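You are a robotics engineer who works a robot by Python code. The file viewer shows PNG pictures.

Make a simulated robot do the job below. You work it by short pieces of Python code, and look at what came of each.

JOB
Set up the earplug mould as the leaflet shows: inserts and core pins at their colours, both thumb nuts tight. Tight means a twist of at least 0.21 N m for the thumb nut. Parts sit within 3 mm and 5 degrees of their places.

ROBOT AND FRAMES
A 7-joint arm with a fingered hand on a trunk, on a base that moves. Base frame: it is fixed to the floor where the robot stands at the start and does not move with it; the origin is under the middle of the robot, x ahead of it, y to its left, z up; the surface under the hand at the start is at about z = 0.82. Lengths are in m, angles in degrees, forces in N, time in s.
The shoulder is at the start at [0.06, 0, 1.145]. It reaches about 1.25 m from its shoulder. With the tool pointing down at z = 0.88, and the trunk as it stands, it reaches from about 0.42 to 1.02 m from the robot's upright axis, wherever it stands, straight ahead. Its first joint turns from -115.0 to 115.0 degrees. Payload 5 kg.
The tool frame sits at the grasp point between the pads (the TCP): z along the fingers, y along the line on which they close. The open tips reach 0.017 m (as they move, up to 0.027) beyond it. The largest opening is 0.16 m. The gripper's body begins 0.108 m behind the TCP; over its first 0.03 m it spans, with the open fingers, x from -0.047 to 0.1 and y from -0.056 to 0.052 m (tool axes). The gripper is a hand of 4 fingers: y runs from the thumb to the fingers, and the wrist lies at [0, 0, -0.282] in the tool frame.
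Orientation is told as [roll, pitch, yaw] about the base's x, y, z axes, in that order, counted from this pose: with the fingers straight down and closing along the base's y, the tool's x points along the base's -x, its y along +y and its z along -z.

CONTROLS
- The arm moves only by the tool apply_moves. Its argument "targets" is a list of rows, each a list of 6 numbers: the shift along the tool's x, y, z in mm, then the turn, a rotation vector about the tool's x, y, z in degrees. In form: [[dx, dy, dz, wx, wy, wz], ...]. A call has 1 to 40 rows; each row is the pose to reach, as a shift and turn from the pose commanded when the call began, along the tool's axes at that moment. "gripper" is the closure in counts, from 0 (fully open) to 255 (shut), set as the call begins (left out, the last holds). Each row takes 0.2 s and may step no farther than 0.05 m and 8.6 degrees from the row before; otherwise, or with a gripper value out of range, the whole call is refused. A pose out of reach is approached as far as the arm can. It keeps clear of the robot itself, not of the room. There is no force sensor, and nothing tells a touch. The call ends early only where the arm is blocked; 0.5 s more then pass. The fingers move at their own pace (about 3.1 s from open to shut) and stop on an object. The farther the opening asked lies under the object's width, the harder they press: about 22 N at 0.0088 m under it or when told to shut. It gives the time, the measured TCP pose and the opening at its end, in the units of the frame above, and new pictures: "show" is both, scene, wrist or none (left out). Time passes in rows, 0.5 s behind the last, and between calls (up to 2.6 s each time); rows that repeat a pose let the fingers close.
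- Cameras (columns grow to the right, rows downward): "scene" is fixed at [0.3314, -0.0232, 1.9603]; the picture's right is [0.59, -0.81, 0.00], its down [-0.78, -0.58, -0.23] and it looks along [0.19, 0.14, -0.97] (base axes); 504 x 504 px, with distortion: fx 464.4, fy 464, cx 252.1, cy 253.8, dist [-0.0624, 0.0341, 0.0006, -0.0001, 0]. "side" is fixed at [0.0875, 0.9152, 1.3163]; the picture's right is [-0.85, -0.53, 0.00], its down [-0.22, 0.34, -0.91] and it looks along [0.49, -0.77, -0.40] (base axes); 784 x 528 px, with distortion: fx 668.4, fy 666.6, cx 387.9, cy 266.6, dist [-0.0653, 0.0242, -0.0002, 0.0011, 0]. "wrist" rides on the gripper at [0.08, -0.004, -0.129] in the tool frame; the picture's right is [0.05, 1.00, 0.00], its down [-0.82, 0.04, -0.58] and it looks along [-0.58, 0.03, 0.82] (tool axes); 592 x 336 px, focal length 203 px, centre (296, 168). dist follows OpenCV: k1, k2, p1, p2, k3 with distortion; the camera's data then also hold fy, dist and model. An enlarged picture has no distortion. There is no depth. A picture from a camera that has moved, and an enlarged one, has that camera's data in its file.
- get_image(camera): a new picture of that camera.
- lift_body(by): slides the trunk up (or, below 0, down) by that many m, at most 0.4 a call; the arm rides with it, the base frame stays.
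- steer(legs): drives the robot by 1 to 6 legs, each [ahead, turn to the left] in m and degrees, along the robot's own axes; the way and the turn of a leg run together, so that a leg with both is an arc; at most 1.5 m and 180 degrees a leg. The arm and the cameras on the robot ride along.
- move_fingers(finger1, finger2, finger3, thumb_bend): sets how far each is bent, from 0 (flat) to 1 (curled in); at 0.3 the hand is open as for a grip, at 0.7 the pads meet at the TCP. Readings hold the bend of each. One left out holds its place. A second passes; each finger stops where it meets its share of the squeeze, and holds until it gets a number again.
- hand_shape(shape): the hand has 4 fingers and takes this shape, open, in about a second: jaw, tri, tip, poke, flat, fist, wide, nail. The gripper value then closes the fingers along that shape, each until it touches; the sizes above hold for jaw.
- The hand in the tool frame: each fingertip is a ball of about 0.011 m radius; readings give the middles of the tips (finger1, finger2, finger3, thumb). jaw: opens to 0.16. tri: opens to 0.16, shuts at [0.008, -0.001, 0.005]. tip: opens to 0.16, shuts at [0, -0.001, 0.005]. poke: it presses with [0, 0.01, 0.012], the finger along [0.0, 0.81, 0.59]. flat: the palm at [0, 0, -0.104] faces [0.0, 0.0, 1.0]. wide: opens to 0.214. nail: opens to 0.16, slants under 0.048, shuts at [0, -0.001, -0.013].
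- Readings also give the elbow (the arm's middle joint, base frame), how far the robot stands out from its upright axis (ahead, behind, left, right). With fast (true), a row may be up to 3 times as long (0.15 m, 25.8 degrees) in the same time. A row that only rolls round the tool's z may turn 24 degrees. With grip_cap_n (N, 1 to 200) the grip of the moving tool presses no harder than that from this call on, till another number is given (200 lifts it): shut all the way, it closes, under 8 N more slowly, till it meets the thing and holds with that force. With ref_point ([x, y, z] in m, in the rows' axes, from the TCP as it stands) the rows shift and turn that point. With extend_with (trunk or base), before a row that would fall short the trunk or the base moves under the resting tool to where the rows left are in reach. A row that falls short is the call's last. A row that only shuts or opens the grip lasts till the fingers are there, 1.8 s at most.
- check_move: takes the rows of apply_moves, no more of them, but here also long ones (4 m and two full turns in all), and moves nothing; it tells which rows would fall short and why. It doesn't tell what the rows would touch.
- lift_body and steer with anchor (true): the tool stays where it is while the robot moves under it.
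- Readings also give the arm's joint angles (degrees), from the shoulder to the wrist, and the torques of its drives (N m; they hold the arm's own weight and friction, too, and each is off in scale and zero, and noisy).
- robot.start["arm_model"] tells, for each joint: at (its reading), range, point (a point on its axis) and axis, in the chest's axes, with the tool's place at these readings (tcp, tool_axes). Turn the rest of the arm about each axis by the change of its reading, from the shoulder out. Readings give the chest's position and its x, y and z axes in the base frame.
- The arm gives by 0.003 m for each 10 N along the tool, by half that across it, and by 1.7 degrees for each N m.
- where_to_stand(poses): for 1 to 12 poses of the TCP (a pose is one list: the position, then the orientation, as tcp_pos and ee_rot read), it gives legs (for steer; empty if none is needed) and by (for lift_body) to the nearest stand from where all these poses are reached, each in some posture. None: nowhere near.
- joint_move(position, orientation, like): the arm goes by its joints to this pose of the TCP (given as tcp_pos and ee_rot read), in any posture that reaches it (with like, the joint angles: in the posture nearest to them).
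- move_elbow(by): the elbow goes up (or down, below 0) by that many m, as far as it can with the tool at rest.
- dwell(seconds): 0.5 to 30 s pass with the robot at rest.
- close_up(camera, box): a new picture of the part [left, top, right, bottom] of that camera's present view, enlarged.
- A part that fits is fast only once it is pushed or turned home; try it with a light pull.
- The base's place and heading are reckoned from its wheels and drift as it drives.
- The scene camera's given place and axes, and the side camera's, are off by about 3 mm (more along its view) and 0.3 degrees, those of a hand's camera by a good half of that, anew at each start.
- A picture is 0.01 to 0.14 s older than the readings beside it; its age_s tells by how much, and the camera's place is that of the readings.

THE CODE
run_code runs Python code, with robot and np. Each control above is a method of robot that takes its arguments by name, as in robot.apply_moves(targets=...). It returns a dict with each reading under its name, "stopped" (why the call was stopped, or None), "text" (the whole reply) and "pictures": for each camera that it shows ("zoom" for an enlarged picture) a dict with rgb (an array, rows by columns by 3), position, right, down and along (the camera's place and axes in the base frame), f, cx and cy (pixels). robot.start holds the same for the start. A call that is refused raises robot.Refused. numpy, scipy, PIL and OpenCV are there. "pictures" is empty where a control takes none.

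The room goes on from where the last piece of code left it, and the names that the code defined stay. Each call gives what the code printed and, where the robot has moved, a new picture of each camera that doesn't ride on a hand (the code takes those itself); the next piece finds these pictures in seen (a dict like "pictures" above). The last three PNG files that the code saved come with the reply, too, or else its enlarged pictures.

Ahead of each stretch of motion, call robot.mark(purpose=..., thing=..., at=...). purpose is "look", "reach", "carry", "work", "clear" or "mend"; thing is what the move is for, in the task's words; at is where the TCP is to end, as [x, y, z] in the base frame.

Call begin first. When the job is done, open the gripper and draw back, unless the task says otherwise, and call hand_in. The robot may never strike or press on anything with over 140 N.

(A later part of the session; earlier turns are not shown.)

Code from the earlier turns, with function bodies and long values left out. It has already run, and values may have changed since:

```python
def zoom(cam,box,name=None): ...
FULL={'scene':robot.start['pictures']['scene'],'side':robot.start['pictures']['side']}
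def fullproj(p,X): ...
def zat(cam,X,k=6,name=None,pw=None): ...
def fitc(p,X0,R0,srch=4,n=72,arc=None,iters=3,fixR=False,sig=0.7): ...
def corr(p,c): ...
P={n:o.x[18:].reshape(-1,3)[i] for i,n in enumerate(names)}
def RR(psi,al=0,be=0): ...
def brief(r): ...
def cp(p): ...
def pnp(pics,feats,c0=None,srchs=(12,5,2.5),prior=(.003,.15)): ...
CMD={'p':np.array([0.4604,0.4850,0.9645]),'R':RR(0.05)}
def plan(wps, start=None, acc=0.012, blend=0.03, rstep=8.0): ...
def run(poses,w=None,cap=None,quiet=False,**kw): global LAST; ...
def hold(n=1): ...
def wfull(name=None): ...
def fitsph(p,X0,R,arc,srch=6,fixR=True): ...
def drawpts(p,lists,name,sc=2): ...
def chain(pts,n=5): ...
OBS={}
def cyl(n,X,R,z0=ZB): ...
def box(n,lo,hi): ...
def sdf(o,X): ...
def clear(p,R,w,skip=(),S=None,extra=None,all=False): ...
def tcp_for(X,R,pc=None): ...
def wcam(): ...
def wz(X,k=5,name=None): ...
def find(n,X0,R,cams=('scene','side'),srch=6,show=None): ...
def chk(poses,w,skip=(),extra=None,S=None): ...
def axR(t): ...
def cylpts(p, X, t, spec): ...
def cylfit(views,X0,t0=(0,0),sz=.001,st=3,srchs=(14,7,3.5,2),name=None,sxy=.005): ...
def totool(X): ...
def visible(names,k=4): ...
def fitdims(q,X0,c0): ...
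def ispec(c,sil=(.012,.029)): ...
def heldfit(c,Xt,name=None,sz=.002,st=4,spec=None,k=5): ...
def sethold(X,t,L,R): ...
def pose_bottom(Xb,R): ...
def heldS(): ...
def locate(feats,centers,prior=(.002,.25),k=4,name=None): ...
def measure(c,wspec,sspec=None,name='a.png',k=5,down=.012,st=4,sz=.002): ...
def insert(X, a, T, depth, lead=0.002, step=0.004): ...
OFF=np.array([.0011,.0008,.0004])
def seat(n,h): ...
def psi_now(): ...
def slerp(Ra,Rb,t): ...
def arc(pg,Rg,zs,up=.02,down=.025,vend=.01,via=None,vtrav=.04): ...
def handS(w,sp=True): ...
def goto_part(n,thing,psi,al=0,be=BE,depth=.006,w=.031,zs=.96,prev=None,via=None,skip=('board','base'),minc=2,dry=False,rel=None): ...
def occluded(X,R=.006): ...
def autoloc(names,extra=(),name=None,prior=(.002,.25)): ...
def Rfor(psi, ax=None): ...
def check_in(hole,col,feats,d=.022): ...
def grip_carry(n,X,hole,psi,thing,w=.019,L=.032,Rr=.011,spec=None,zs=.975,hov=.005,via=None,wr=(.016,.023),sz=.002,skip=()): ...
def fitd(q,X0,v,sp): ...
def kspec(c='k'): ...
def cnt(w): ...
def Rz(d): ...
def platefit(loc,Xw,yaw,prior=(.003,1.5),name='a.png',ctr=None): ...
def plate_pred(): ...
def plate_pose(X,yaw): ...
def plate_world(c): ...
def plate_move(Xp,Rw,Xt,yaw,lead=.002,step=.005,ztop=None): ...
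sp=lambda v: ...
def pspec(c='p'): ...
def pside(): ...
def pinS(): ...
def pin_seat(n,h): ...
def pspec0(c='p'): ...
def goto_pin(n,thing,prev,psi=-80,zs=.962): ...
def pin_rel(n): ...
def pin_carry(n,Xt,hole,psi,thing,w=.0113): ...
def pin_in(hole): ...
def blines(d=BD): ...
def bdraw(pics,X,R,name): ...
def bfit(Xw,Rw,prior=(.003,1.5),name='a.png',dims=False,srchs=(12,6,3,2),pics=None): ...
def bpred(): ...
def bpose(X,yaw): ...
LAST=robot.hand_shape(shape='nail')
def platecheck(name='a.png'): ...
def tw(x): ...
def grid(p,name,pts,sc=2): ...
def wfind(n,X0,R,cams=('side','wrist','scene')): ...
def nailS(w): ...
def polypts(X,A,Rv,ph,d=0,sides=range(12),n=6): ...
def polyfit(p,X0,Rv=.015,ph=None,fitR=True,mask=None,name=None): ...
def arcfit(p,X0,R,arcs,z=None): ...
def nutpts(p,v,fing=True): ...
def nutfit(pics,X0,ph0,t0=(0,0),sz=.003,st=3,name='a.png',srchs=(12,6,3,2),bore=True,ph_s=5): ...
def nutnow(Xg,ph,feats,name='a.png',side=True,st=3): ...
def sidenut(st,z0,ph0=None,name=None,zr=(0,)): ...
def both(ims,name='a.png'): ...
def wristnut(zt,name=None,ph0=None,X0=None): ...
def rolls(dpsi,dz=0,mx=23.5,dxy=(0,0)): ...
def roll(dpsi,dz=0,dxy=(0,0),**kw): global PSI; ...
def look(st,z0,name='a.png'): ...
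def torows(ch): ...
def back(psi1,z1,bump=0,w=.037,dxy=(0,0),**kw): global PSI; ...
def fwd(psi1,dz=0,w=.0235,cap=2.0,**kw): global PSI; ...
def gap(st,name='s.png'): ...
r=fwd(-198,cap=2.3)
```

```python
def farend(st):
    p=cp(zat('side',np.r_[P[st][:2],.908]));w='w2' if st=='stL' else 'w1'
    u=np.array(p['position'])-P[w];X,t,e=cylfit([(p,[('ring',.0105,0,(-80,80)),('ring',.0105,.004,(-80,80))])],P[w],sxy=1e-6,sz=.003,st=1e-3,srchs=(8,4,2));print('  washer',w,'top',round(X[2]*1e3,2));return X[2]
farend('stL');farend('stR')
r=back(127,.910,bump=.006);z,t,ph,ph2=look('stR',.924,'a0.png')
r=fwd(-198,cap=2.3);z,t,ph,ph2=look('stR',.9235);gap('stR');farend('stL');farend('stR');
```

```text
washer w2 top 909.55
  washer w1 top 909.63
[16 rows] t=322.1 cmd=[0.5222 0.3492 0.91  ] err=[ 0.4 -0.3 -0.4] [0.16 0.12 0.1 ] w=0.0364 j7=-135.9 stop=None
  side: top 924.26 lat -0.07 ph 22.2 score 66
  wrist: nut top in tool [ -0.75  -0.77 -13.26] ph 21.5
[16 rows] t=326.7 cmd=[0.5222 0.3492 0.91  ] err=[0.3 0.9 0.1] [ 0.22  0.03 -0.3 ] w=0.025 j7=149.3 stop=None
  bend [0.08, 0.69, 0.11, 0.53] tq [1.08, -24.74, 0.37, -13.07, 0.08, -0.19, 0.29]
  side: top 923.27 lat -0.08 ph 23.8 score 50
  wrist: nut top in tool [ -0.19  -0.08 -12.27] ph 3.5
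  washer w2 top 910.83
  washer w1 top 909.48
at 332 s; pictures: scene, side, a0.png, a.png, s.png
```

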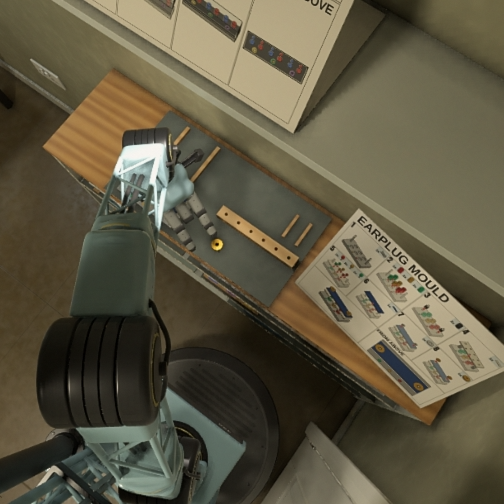

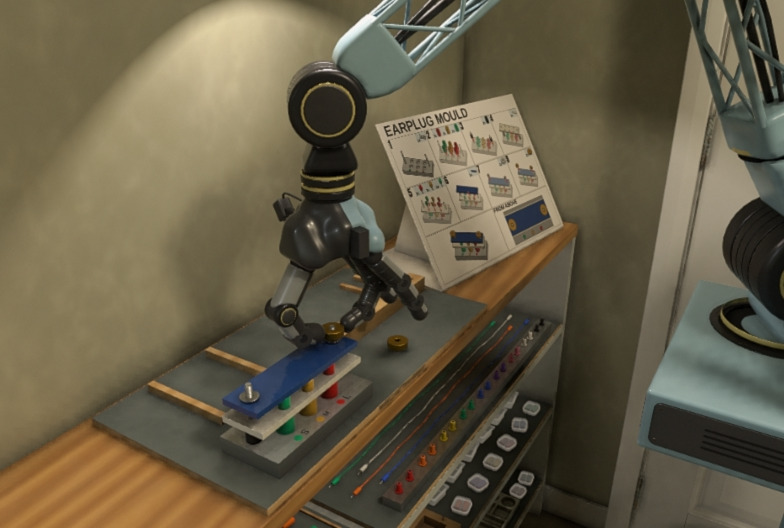

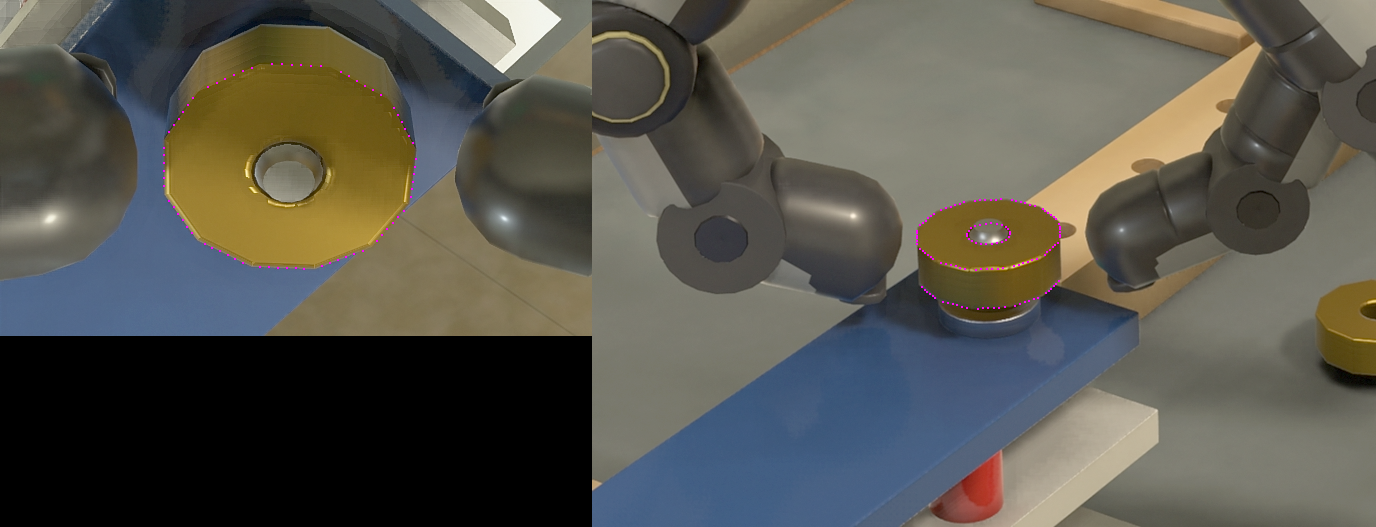

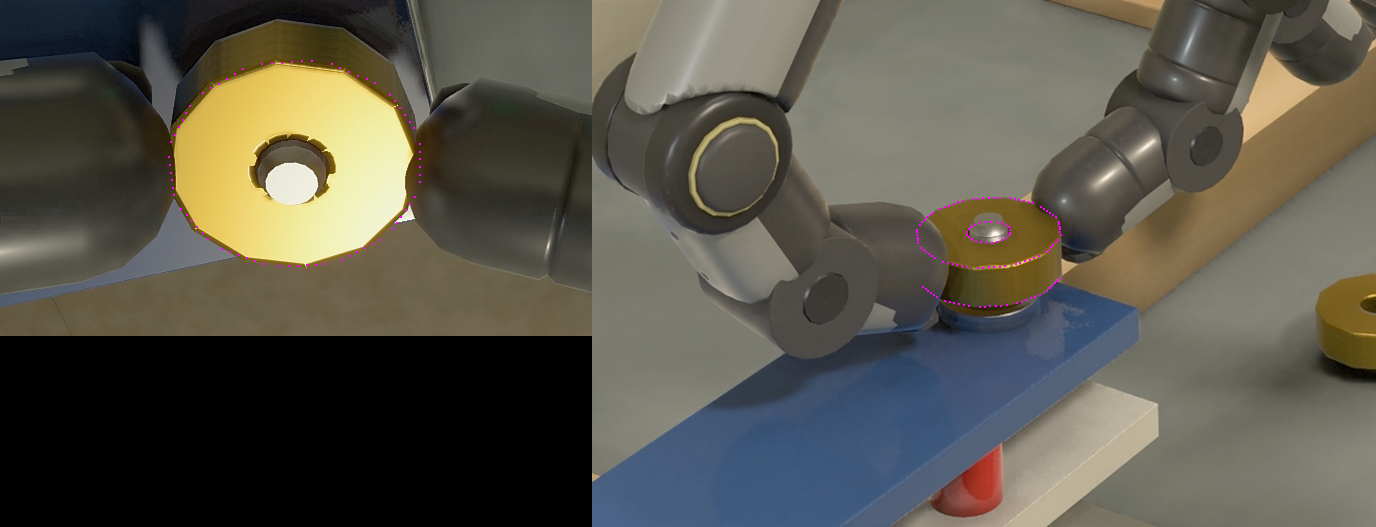

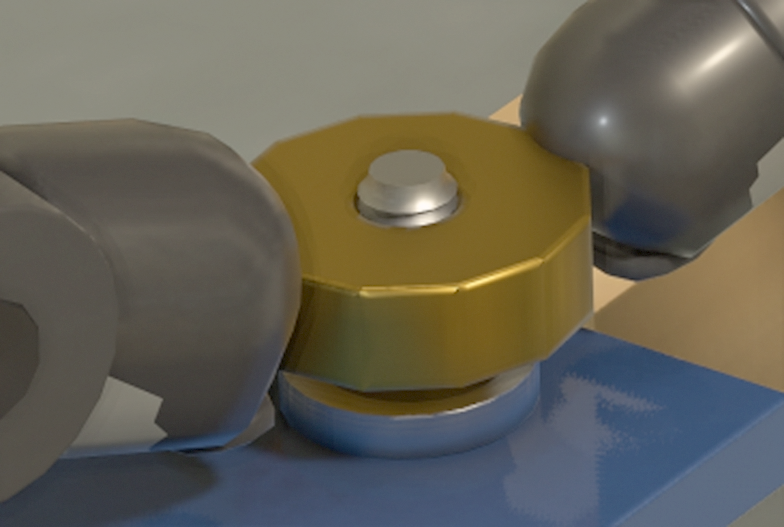

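```python
robot.mark(purpose='mend',thing='thumb nut',at=list(CMD['p']))
r=roll(95);farend('stL');z,t,ph,ph2=look('stR',.9235)
```

```text
[5 rows] t=333.5 cmd=[0.5222 0.3492 0.91  ] err=[ 0.5 -1.  -0.2] [-0.04 -0.19  0.3 ] w=0.0247 j7=61.3 stop=None
  psi -103 bend [0.08, 0.7, 0.11, 0.53] tips [[30.3, 116.0, -7.3], [0.1, 21.1, -10.8], [-29.8, 113.5, -6.7], [-0.2, -26.4, -13.6]] tq [-0.43, -22.27, 2.82, -11.5, 0.47, 0.04, 0.49]
  washer w2 top 909.87
  side: top 923.48 lat -0.10 ph 23.5 score 51
  wrist: nut top in tool [  1.    -0.16 -12.48] ph 23.6
at 334 s; pictures: scene, side, a.png
```

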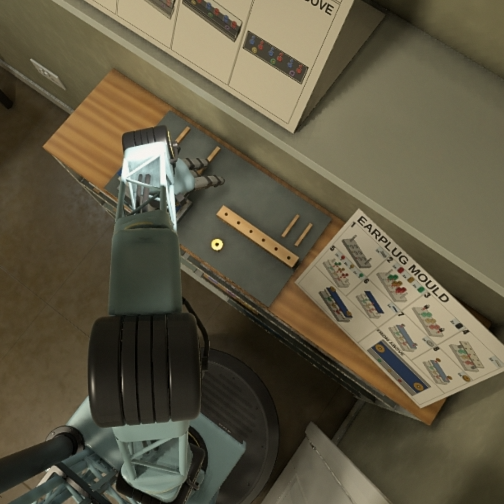

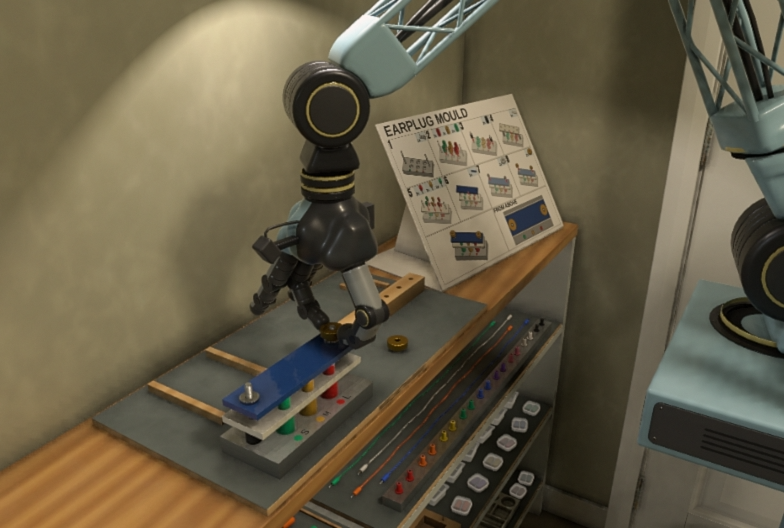

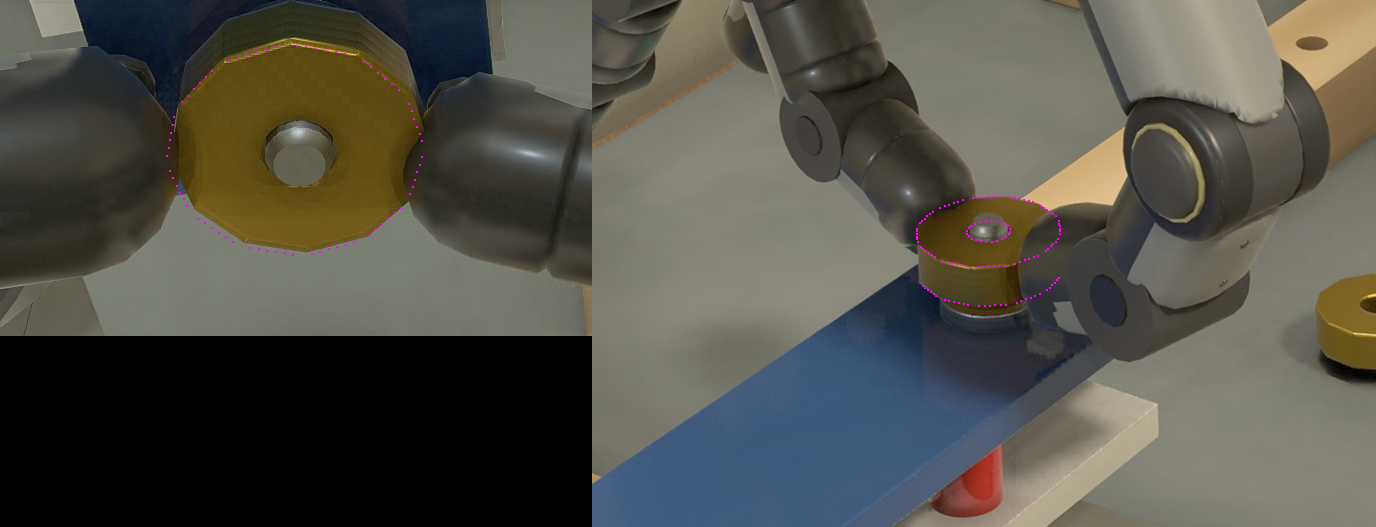

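```python
OBS['n1']=('c',np.r_[P['stR'][:2],.9235],.015,.9095)
def withroll(ps,psi0,psi1,i0,i1):
    n=i1-i0;w=np.ones(n);w[0]=w[-1]=.6;s=np.r_[np.zeros(i0),np.cumsum(w)/w.sum(),np.ones(len(ps)-i1)]
    print('roll per row',abs(psi1-psi0)/w.sum(),'rows',len(ps));return [(p,RR(psi0+(psi1-psi0)*k)) for (p,_),k in zip(ps,s)]
p0=CMD['p'].copy();R_=CMD['R'].copy();Rg=RR(143.5)
pg=np.r_[(P['n2']-Rg@np.array([0,-.0002,0])-OFF)[:2]+[-.0012,0],.853]
ps=plan([(p0+[0,0,.03],R_,.012,.008),(np.r_[pg[:2],.94],R_,.024,.03),(pg+[0,0,.02],R_,.02,.01),(pg,R_,.01)],acc=.006)
ps=withroll(ps,-103,143.5,1,13)
print([clear(p+OFF,R,0,S=nailS(.039)) for p,R in ps]);print(robot.check_move(targets=torows(ps))['text'])
```

```text
roll per row 22.008928571428573 rows 16
[(3.2, 'n1'), (6.6, 'n1'), (13.6, 'n1'), (17.2, 'n1'), (14.5, 'stR'), (18.4, 'n1'), (29.7, 'n1'), (53.2, 'n1'), (86.7, 'blue'), (72.7, 'rack'), (54.5, 'rack'), (41.6, 'n2'), (31.1, 'n2'), (21.8, 'n2'), (14.4, 'n2'), (12.2, 'n2')]
would fall short: row 13, 14, 15, 16 (row 13: the arm would meet the robot's body; short by 0.006 m and 7.0 degrees; another posture of the arm reaches the last pose; with extend_with the robot looks for a place from which the rows are in reach)
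fingertips at the last pose, as now bent (base frame): [[0.465, 0.107, 0.86], [0.497, 0.201, 0.864], [0.418, 0.145, 0.86], [0.526, 0.24, 0.867]]
at 334 s; pictures: scene, side
```

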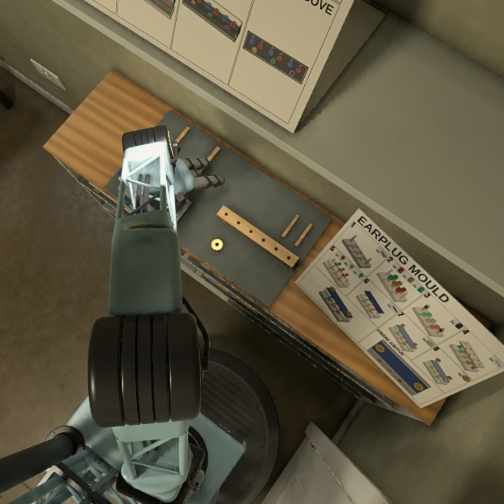

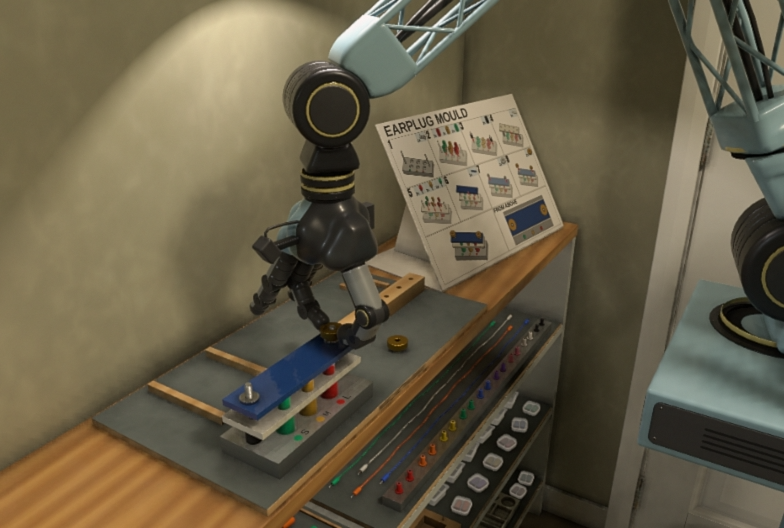

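```python
Rg=RR(-186.5,0,-1.5)
pg=np.r_[(P['n2']-Rg@np.array([0,-.0002,-.013])-OFF)[:2]+[-.0012,0],.853]
ps=plan([(p0+[0,0,.028],slerp(R_,Rg,.1),.012,.008),(np.r_[pg[:2],.938],slerp(R_,Rg,.75),.03,.03),(pg+[0,0,.02],Rg,.022,.01),(pg,Rg,.01)],acc=.007)
print([clear(p+OFF,R,0,S=nailS(.039)) for p,R in ps]);t_=robot.check_move(targets=torows(ps))['text'];print(t_)
if 'every row' in t_:
    robot.mark(purpose='clear',thing='thumb nut',at=list(p0+[0,0,.028]));run(hold(1),w=.039)
    robot.mark(purpose='reach',thing='thumb nut',at=list(np.r_[pg[:2],.8305]));r=run(ps);brief(r);PSI=-186.5
    pw=wz(P['n2'],5);X,_,_,_=fitc(pw,P['n2'],.0145,srch=10);Xn,Rv,ph=polyfit(pw,X,name='w.png');print(Xn*1e3,Rv*1e3,ph,totool(Xn)*1e3)
```

```text
[(3.2, 'n1'), (6.9, 'n1'), (14.0, 'n1'), (18.3, 'n1'), (18.6, 'n1'), (22.1, 'n1'), (28.5, 'n1'), (36.8, 'n1'), (43.0, 'n1'), (49.3, 'n1'), (51.3, 'n1'), (50.9, 'n1'), (44.3, 'n1'), (38.6, 'n2'), (31.1, 'n2'), (22.0, 'n2'), (14.4, 'n2'), (11.9, 'n2')]
every row is in reach
fingertips at the last pose, as now bent (base frame): [[0.527, 0.1, 0.863], [0.508, 0.197, 0.864], [0.467, 0.108, 0.863], [0.513, 0.245, 0.866]]
[1 rows] t=335.2 cmd=[0.5222 0.3492 0.91  ] err=[ 0.6  0.5 -0.7] [-0.12 -0.07  0.  ] w=0.0393 j7=61.6 stop=None
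[18 rows] t=339.1 cmd=[0.5097 0.2182 0.853 ] err=[-0.5  0.4  0.2] [ 0.03  0.3  -0.3 ] w=0.0393 j7=130.1 stop=None
t 339.1 tcp [0.5092, 0.2186, 0.8532] rot [1.5, -0.3, 173.2] w 0.0393 stop None
  j [-14.4, 16.3, 13.7, 124.7, -7.5, 40.7, 130.1] el [0.2314, 0.053, 1.4603] tq [1.52, -21.58, -0.46, -10.38, -0.04, 0.0, 0.37]
  tips [[0.0298, 0.1247, -0.0142], [-0.0004, 0.0295, -0.0117], [-0.0304, 0.1219, -0.0127], [0.0004, -0.0329, -0.0141]] bend [0.01, 0.65, 0.02, 0.5]
[511.4319 218.9944 845.5212] 14.154016605458326 8.441562303709933 [ 0.6637 -0.2539  7.8749]
at 339 s; pictures: scene, side, w.png
```

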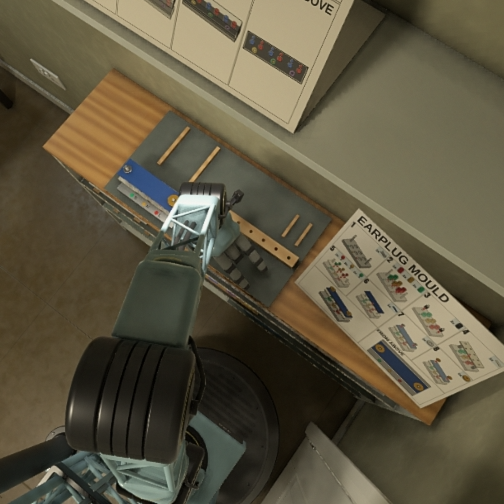

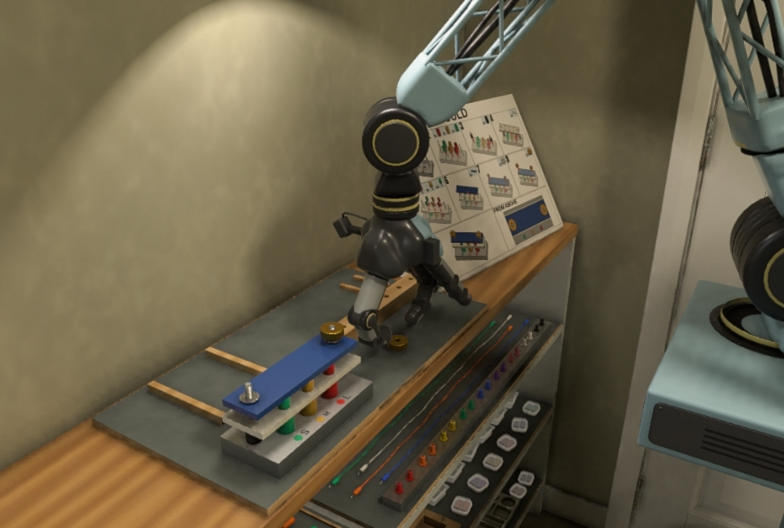

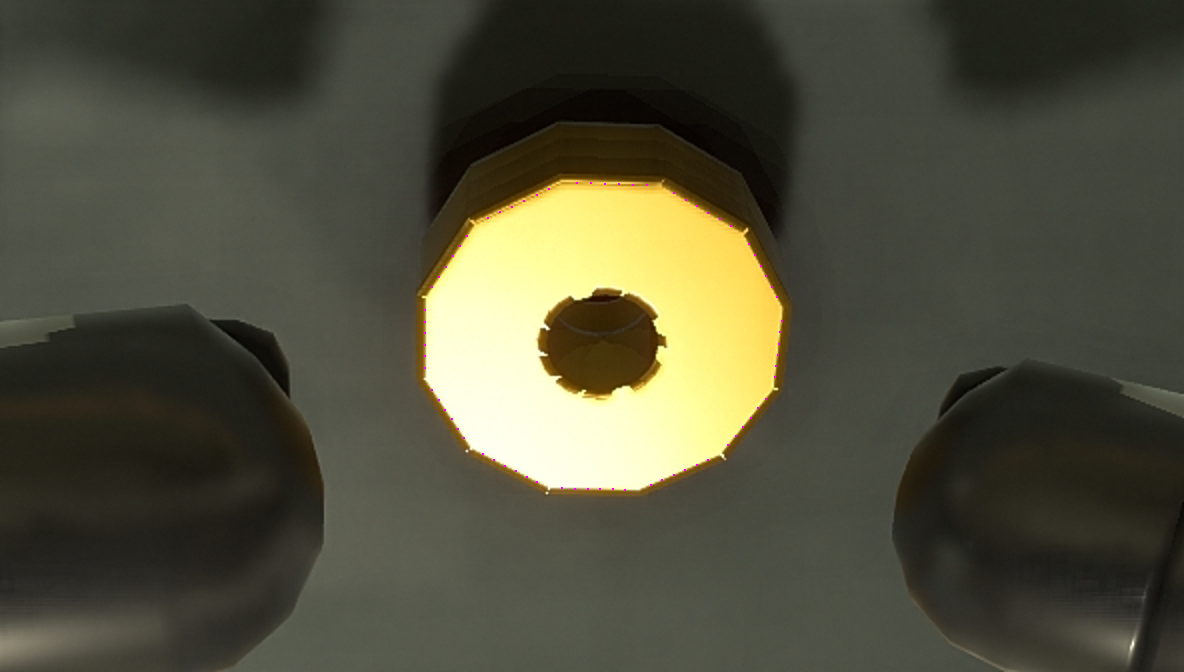

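```python
pg=np.r_[(Xn-Rg@np.array([0,-.0002,-.013])-OFF)[:2],.8306]
r=run(plan([(pg+[0,0,.012],Rg,.007,.003),(pg,Rg,.005)],acc=.004))
r=run(hold(1),w=.0235,cap=3);brief(r)
robot.mark(purpose='carry',thing='thumb nut',at=list(np.r_[P['stL'][:2]-OFF[:2],.913]))
r=run(plan([(pg+[0,0,.024],RR(-186.5),.008)],acc=.005));brief(r)
t,ph,im=wristnut(-.0142,'w.png');zat('side',CMD['p'],6,'s.png');
```

```text
[6 rows] t=340.6 cmd=[0.5103 0.2177 0.8306] err=[ 2.1 -1.   0.1] [ 0.02  0.2  -0.3 ] w=0.0393 j7=130.7 stop=None
[1 rows] t=341.9 cmd=[0.5103 0.2177 0.8306] err=[ 2.1 -1.  -0.1] [ 0.12  0.19 -0.3 ] w=0.0258 j7=130.8 stop=None
t 341.9 tcp [0.5124, 0.2167, 0.8305] rot [1.4, -0.2, 173.2] w 0.0258 stop None
  j [-14.9, 18.4, 13.0, 125.4, -8.4, 37.9, 130.8] el [0.2469, 0.0586, 1.4545] tq [0.69, -22.57, 0.37, -9.78, -0.13, 0.21, 0.36]
  tips [[0.0299, 0.1189, -0.0107], [0.0006, 0.0207, -0.012], [-0.0299, 0.1189, -0.0095], [-0.0002, -0.027, -0.0142]] bend [0.07, 0.7, 0.06, 0.53]
[5 rows] t=343.3 cmd=[0.5103 0.2177 0.8546] err=[1.2 1.2 0. ] [-0.36  0.34 -0.3 ] w=0.0243 j7=128.3 stop=None
t 343.3 tcp [0.5115, 0.2189, 0.8546] rot [0.4, -0.3, 173.2] w 0.0243 stop None
  j [-13.6, 16.0, 13.8, 124.9, -6.0, 40.0, 128.3] el [0.2303, 0.0516, 1.4603] tq [1.72, -21.47, -0.11, -10.96, -0.03, 0.38, 0.31]
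  tips [[0.03, 0.1116, -0.0042], [0.0006, 0.0207, -0.012], [-0.0292, 0.1117, -0.0047], [-0.0002, -0.027, -0.0142]] bend [0.14, 0.7, 0.13, 0.53]
  wrist: nut top in tool [ -1.16   0.29 -14.2 ] ph 7.6
at 343 s; pictures: scene, side, w.png, s.png
```

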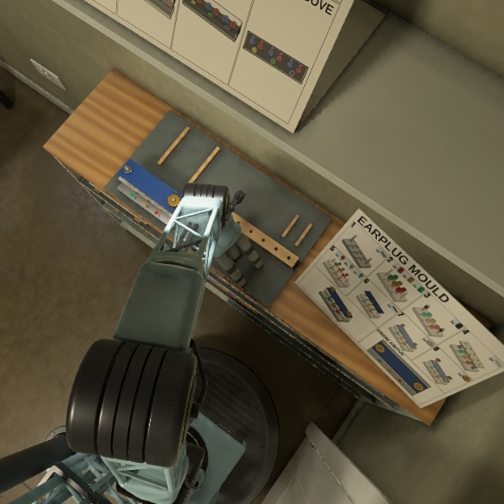

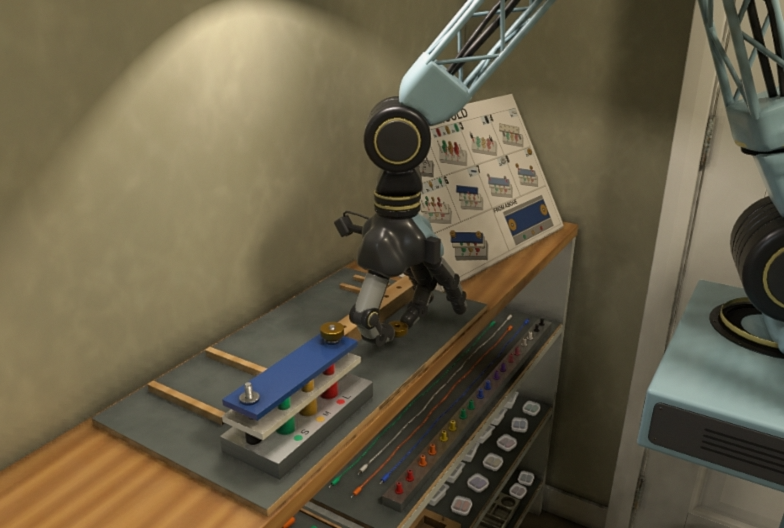

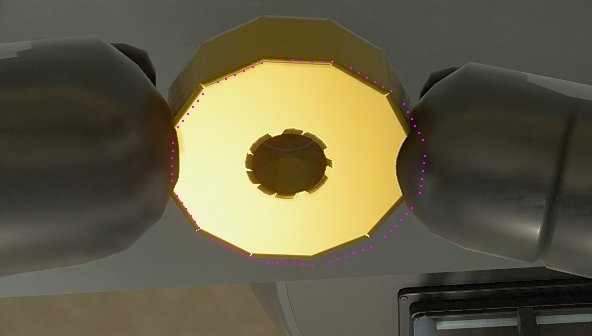

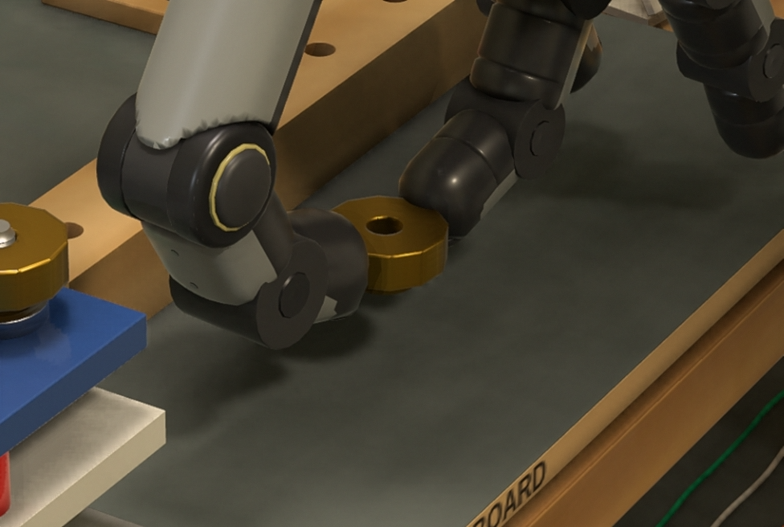

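```python
X0=tw([-.0008,-.0007,-.0135]);pw=wz(X0,6);ps_=cp(zat('side',X0))
v=nutfit([pw,ps_],X0,7.6,name='a.png');print(totool(v[:3])*1e3)
X,R_b,_,_=fitc(pw,v[:3],.0044,srch=8);print(totool(X)*1e3,R_b)
p=cp(zoom('side',[372,305,432,345]));grid(p,'s.png',[tw(t) for t in LAST['fingertips']],sc=1);grid(pw,'w.png',[tw(t) for t in LAST['fingertips']])
```

```text
nut top [510.56 219.35 868.76] tilt [ 2.1  -3.78] ph 6.7 res 0.06
[ -0.9064  -0.7909 -13.7553]
[ -0.9379  -1.125  -13.7553] 0.004719892953913972
at 343 s; pictures: a.png, s.png, w.png
```

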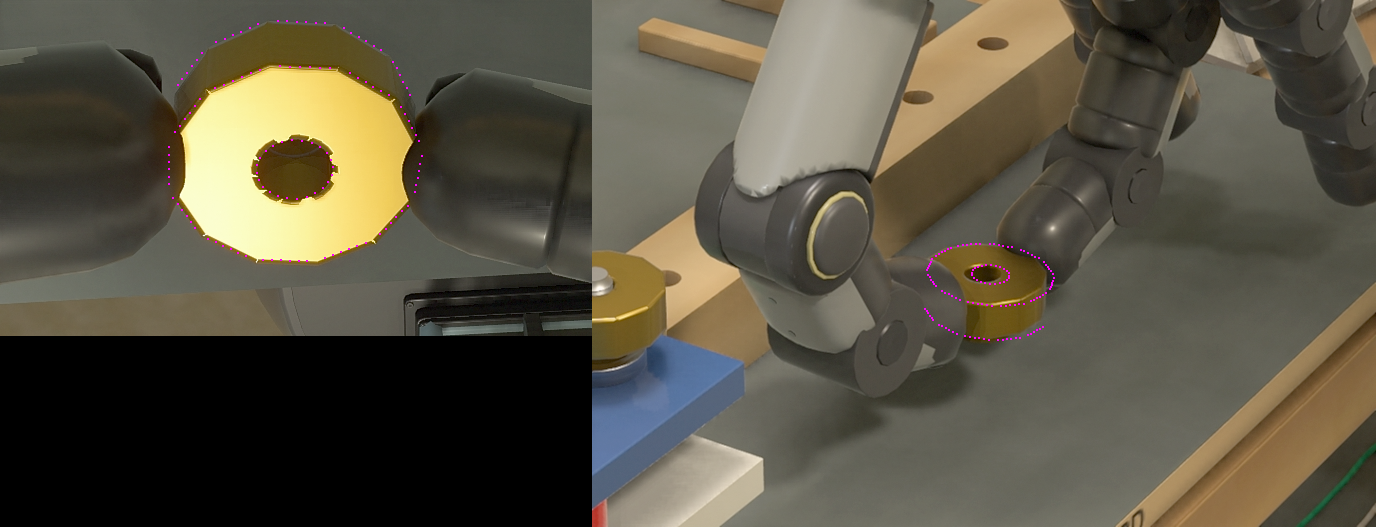

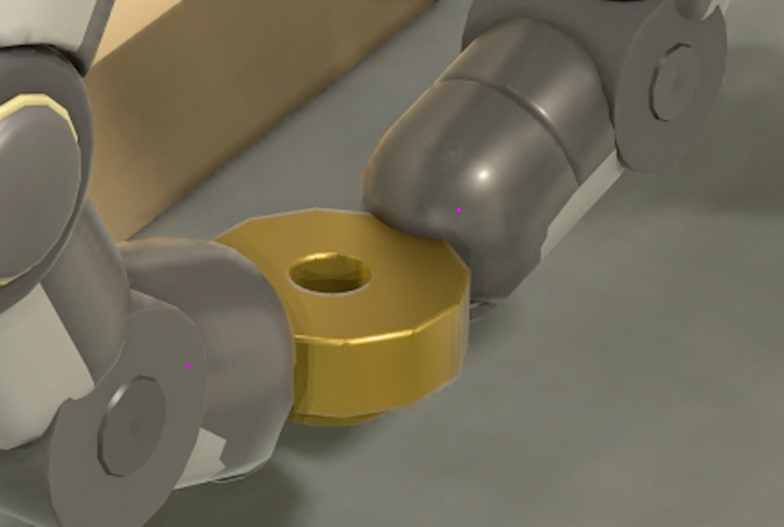

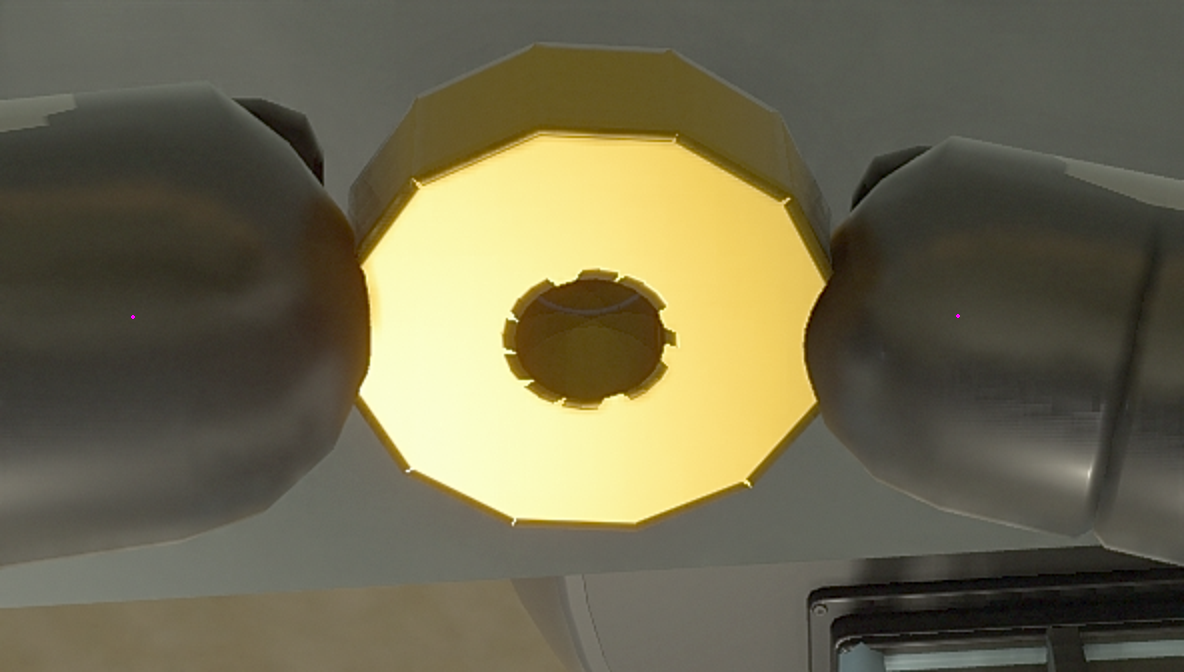

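```python
NT=np.array([-.0008,-.0008,-.0137]);OBS.pop('n2',None)
p0=CMD['p'].copy();R_=CMD['R'].copy();PS1=128;Rg=RR(PS1)
pg=np.r_[(P['stL']-Rg@NT-OFF)[:2]+[-.0012,0],.930]
ps=plan([(np.r_[p0[:2],.948],R_,.024,.04),(np.r_[pg[:2],.948],R_,.026,.014),(pg,R_,.007)],acc=.006)
ps=withroll(ps,-186.5,PS1,3,len(ps)-3)
S=np.r_[nailS(.028),[(x,y,0,.003) for x,y in((.012,0),(-.012,0),(0,.012),(0,-.012))],[(x,.11,-.004,.012) for x in(-.03,.03)]]
print([clear(p+OFF,R,0,S=S,skip=('board',)) for p,R in ps]);t_=robot.check_move(targets=torows(ps))['text'];print(t_)
if 'every row' in t_:
    try:
        r=run(ps);PSI=PS1;brief(r);wfull('w.png');zat('side',P['stL'],6,'s.png')
    except robot.Refused as e:print('refused',e)
```

```text
roll per row 20.690789473684212 rows 22
[(29.6, 'rack'), (31.4, 'rack'), (37.4, 'rack'), (37.5, 'rack'), (57.1, 'rack'), (76.5, 'rack'), (73.1, 'n1'), (50.1, 'n1'), (31.9, 'n1'), (21.9, 'n1'), (19.3, 'stR'), (19.5, 'stL'), (17.4, 'stL'), (39.9, 'blue'), (38.5, 'stL'), (23.8, 'stL'), (19.5, 'stL'), (19.2, 'stL'), (17.1, 'stL'), (12.0, 'stL'), (6.4, 'stL'), (4.6, 'stL')]
every row is in reach
fingertips at the last pose, as now bent (base frame): [[0.454, 0.405, 0.934], [0.506, 0.484, 0.942], [0.416, 0.452, 0.935], [0.544, 0.513, 0.944]]
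refused row 4 steps farther than a row can; nothing moved
at 343 s; pictures: scene, side
```

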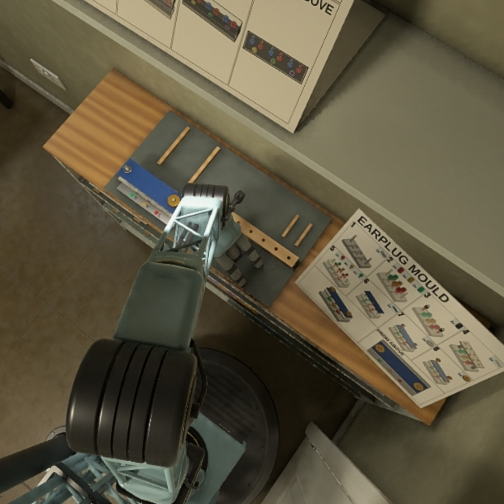

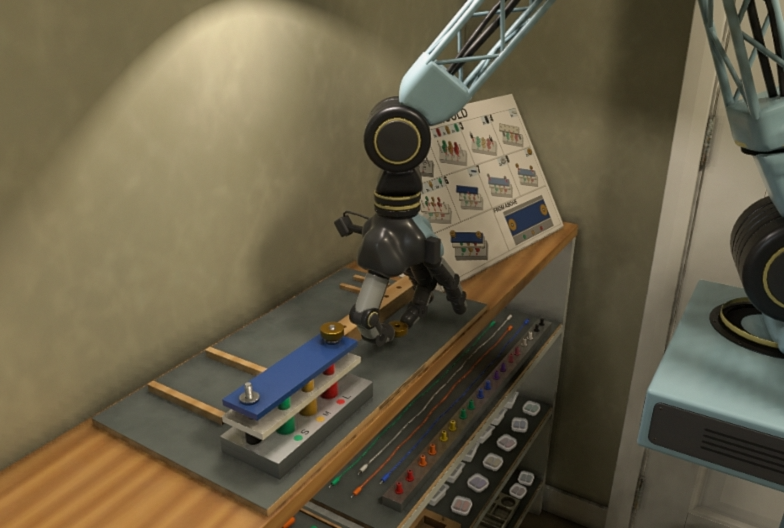

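```python
ps=plan([(np.r_[p0[:2],.948],R_,.012,.04),(np.r_[pg[:2],.948],R_,.0108,.014),(pg,R_,.006)],acc=.005)
print(len(ps))
while len(ps)<40: ps.append(ps[-1])
ps=withroll(ps,-186.5,PS1,1,40 if len(ps)==40 else len(ps)-1)
cl=[clear(p+OFF,R,0,S=S,skip=('board',)) for p,R in ps];print(cl);t_=robot.check_move(targets=torows(ps[:40]))['text'];print(t_)
```

```text
38
roll per row 8.232984293193716 rows 40
[(29.6, 'rack'), (21.9, 'rack'), (16.5, 'rack'), (23.4, 'rack'), (35.2, 'rack'), (47.0, 'rack'), (58.7, 'rack'), (69.5, 'rack'), (77.8, 'rack'), (82.3, 'n1'), (72.3, 'n1'), (62.2, 'n1'), (52.7, 'n1'), (43.9, 'n1'), (36.1, 'n1'), (29.7, 'n1'), (24.7, 'n1'), (21.9, 'n1'), (19.3, 'stR'), (19.7, 'stR'), (19.3, 'stR'), (16.4, 'stL'), (18.7, 'stL'), (21.9, 'stL'), (18.4, 'stL'), (24.3, 'stL'), (35.6, 'stL'), (39.9, 'blue'), (39.6, 'stL'), (34.8, 'stL'), (26.2, 'stL'), (20.5, 'stL'), (19.3, 'stL'), (18.4, 'stL'), (16.0, 'stL'), (11.2, 'stL'), (6.3, 'stL'), (4.7, 'stL'), (4.6, 'stL'), (4.6, 'stL')]
every row is in reach
fingertips at the last pose, as now bent (base frame): [[0.454, 0.405, 0.934], [0.506, 0.484, 0.942], [0.416, 0.452, 0.935], [0.544, 0.513, 0.944]]
at 343 s; pictures: scene, side
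```

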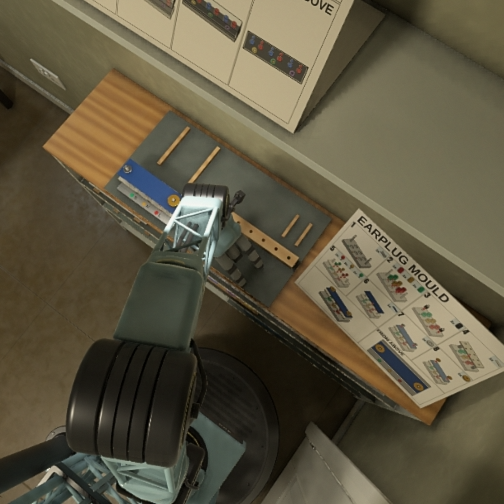

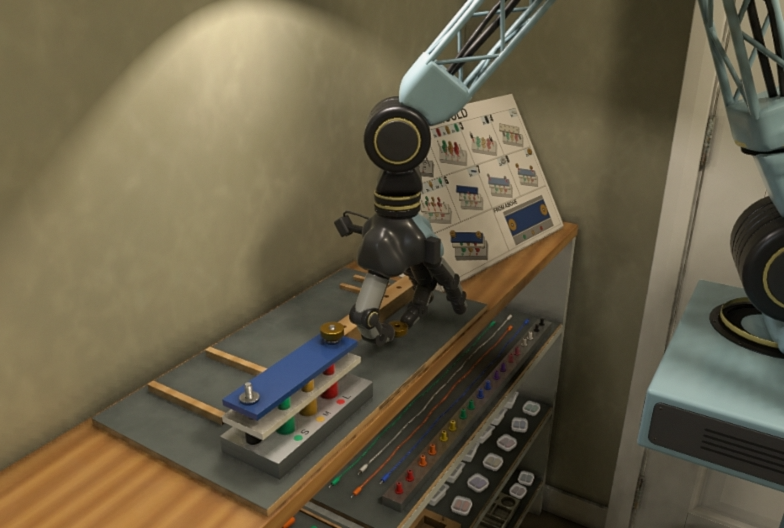

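```python
ps=[(np.r_[p[:2],max(p[2],.931)] if i>30 else p,R) for i,(p,R) in enumerate(ps)]
r=run(ps);PSI=PS1;brief(r);wfull('w.png');zat('side',P['stL'],6,'s.png');
```

```text
[40 rows] t=351.6 cmd=[0.5218 0.497  0.931 ] err=[ 2.   0.8 -1. ] [-0.08 -0.06 -0.3 ] w=0.0242 j7=-134.1 stop=None
t 351.6 tcp [0.5238, 0.4978, 0.93] rot [0.0, 0.1, 127.7] w 0.0242 stop None
  j [-1.9, 48.4, 72.2, 95.0, -48.1, 73.4, -134.1] el [0.4407, 0.0542, 1.3166] tq [1.27, -28.86, 8.4, -10.26, 0.21, 0.37, 0.32]
  tips [[0.03, 0.1116, -0.0042], [0.0006, 0.0207, -0.012], [-0.03, 0.1109, -0.0044], [-0.0002, -0.027, -0.0142]] bend [0.14, 0.7, 0.13, 0.53]
at 352 s; pictures: scene, side, w.png, s.png
```

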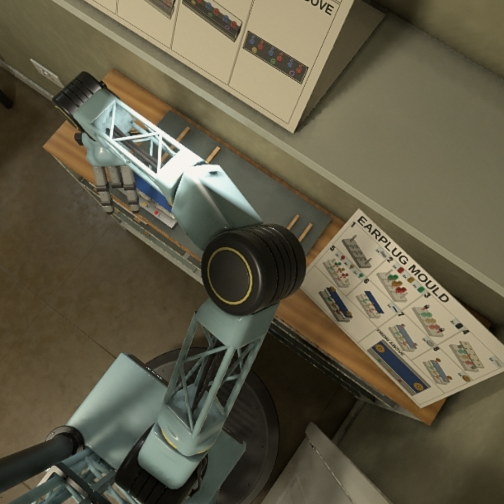

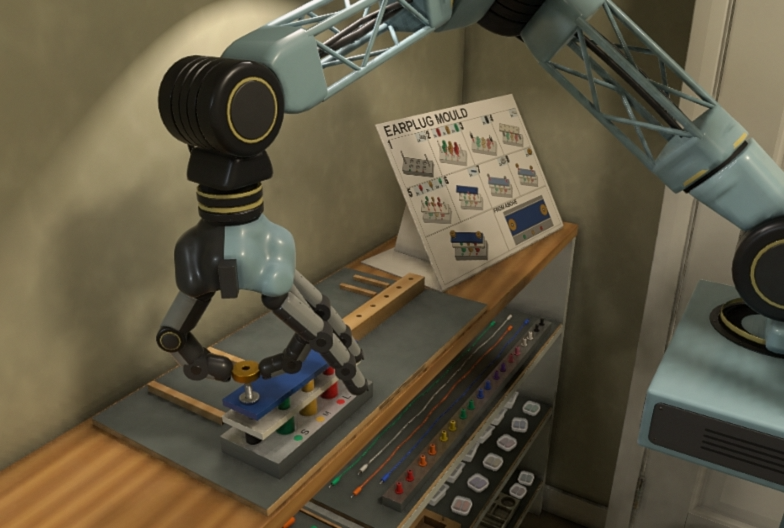

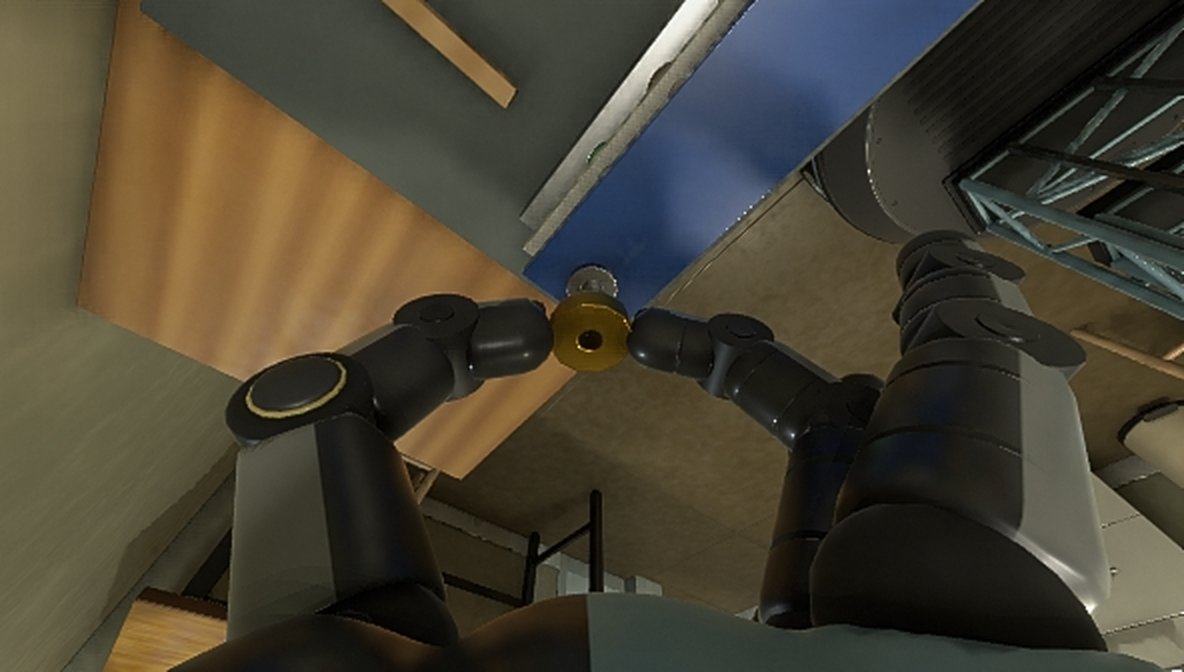

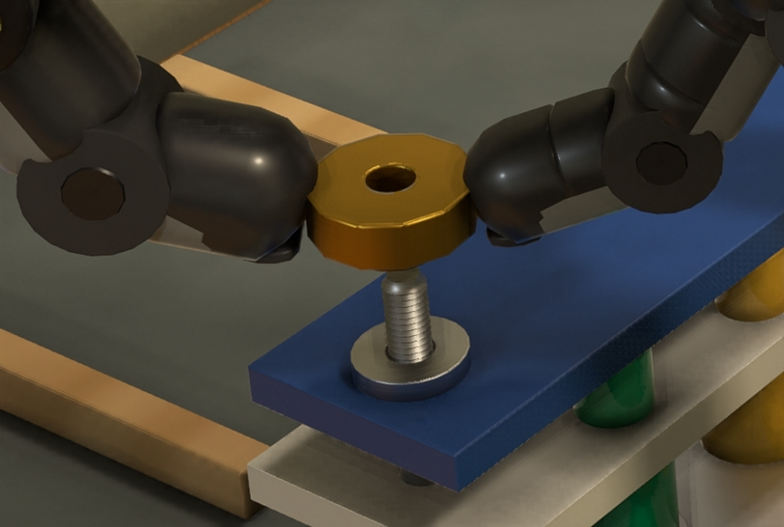

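```python
P['w2']=arcfit(cp(zat('side',P['stL']-[0,0,.015])),np.r_[P['stL'][:2],.9098],.0105,[(0,(-140,140)),(.004,(-80,80))]);print(P['w2']*1e3)
p0w=wz(P['w2'],6)
Xw_,t_,e_=cylfit([(p0w,[('ring',.0105,0,(-100,100)),('ring',.0105,.004,(-70,70))])],P['w2']+[0,0,-.0005],sz=1e-6,st=1e-3,name='w.png');c=np.r_[P['w2']-Xw_,0,0,0];print(c*1e3,e_)
X0=tw(NT);pw=corr(wz(X0,6),c);ps_=cp(zat('side',X0-[0,0,.012]))
v=nutfit([pw,ps_],X0+c[:3],(7.6+128+186.5)%30,st=6,srchs=(16,10,6,3,2));a=axR(v[3:5])[:,2];print('bottom',(v[:3]-.014*a)*1e3,'stud',P['stL']*1e3)
```

```text
[524.915  498.7168 909.8   ]
[2.3336 0.1307 0.5    0.     0.     0.    ] 0.21915593671246936
  nut top [525.22 499.22 945.41] tilt [-0.38 -1.96] ph 21.7 res 0.16
bottom [525.703  499.1284 931.4193] stud [524.2609 498.9011 926.0587]
at 352 s; pictures: w.png, a.png
```

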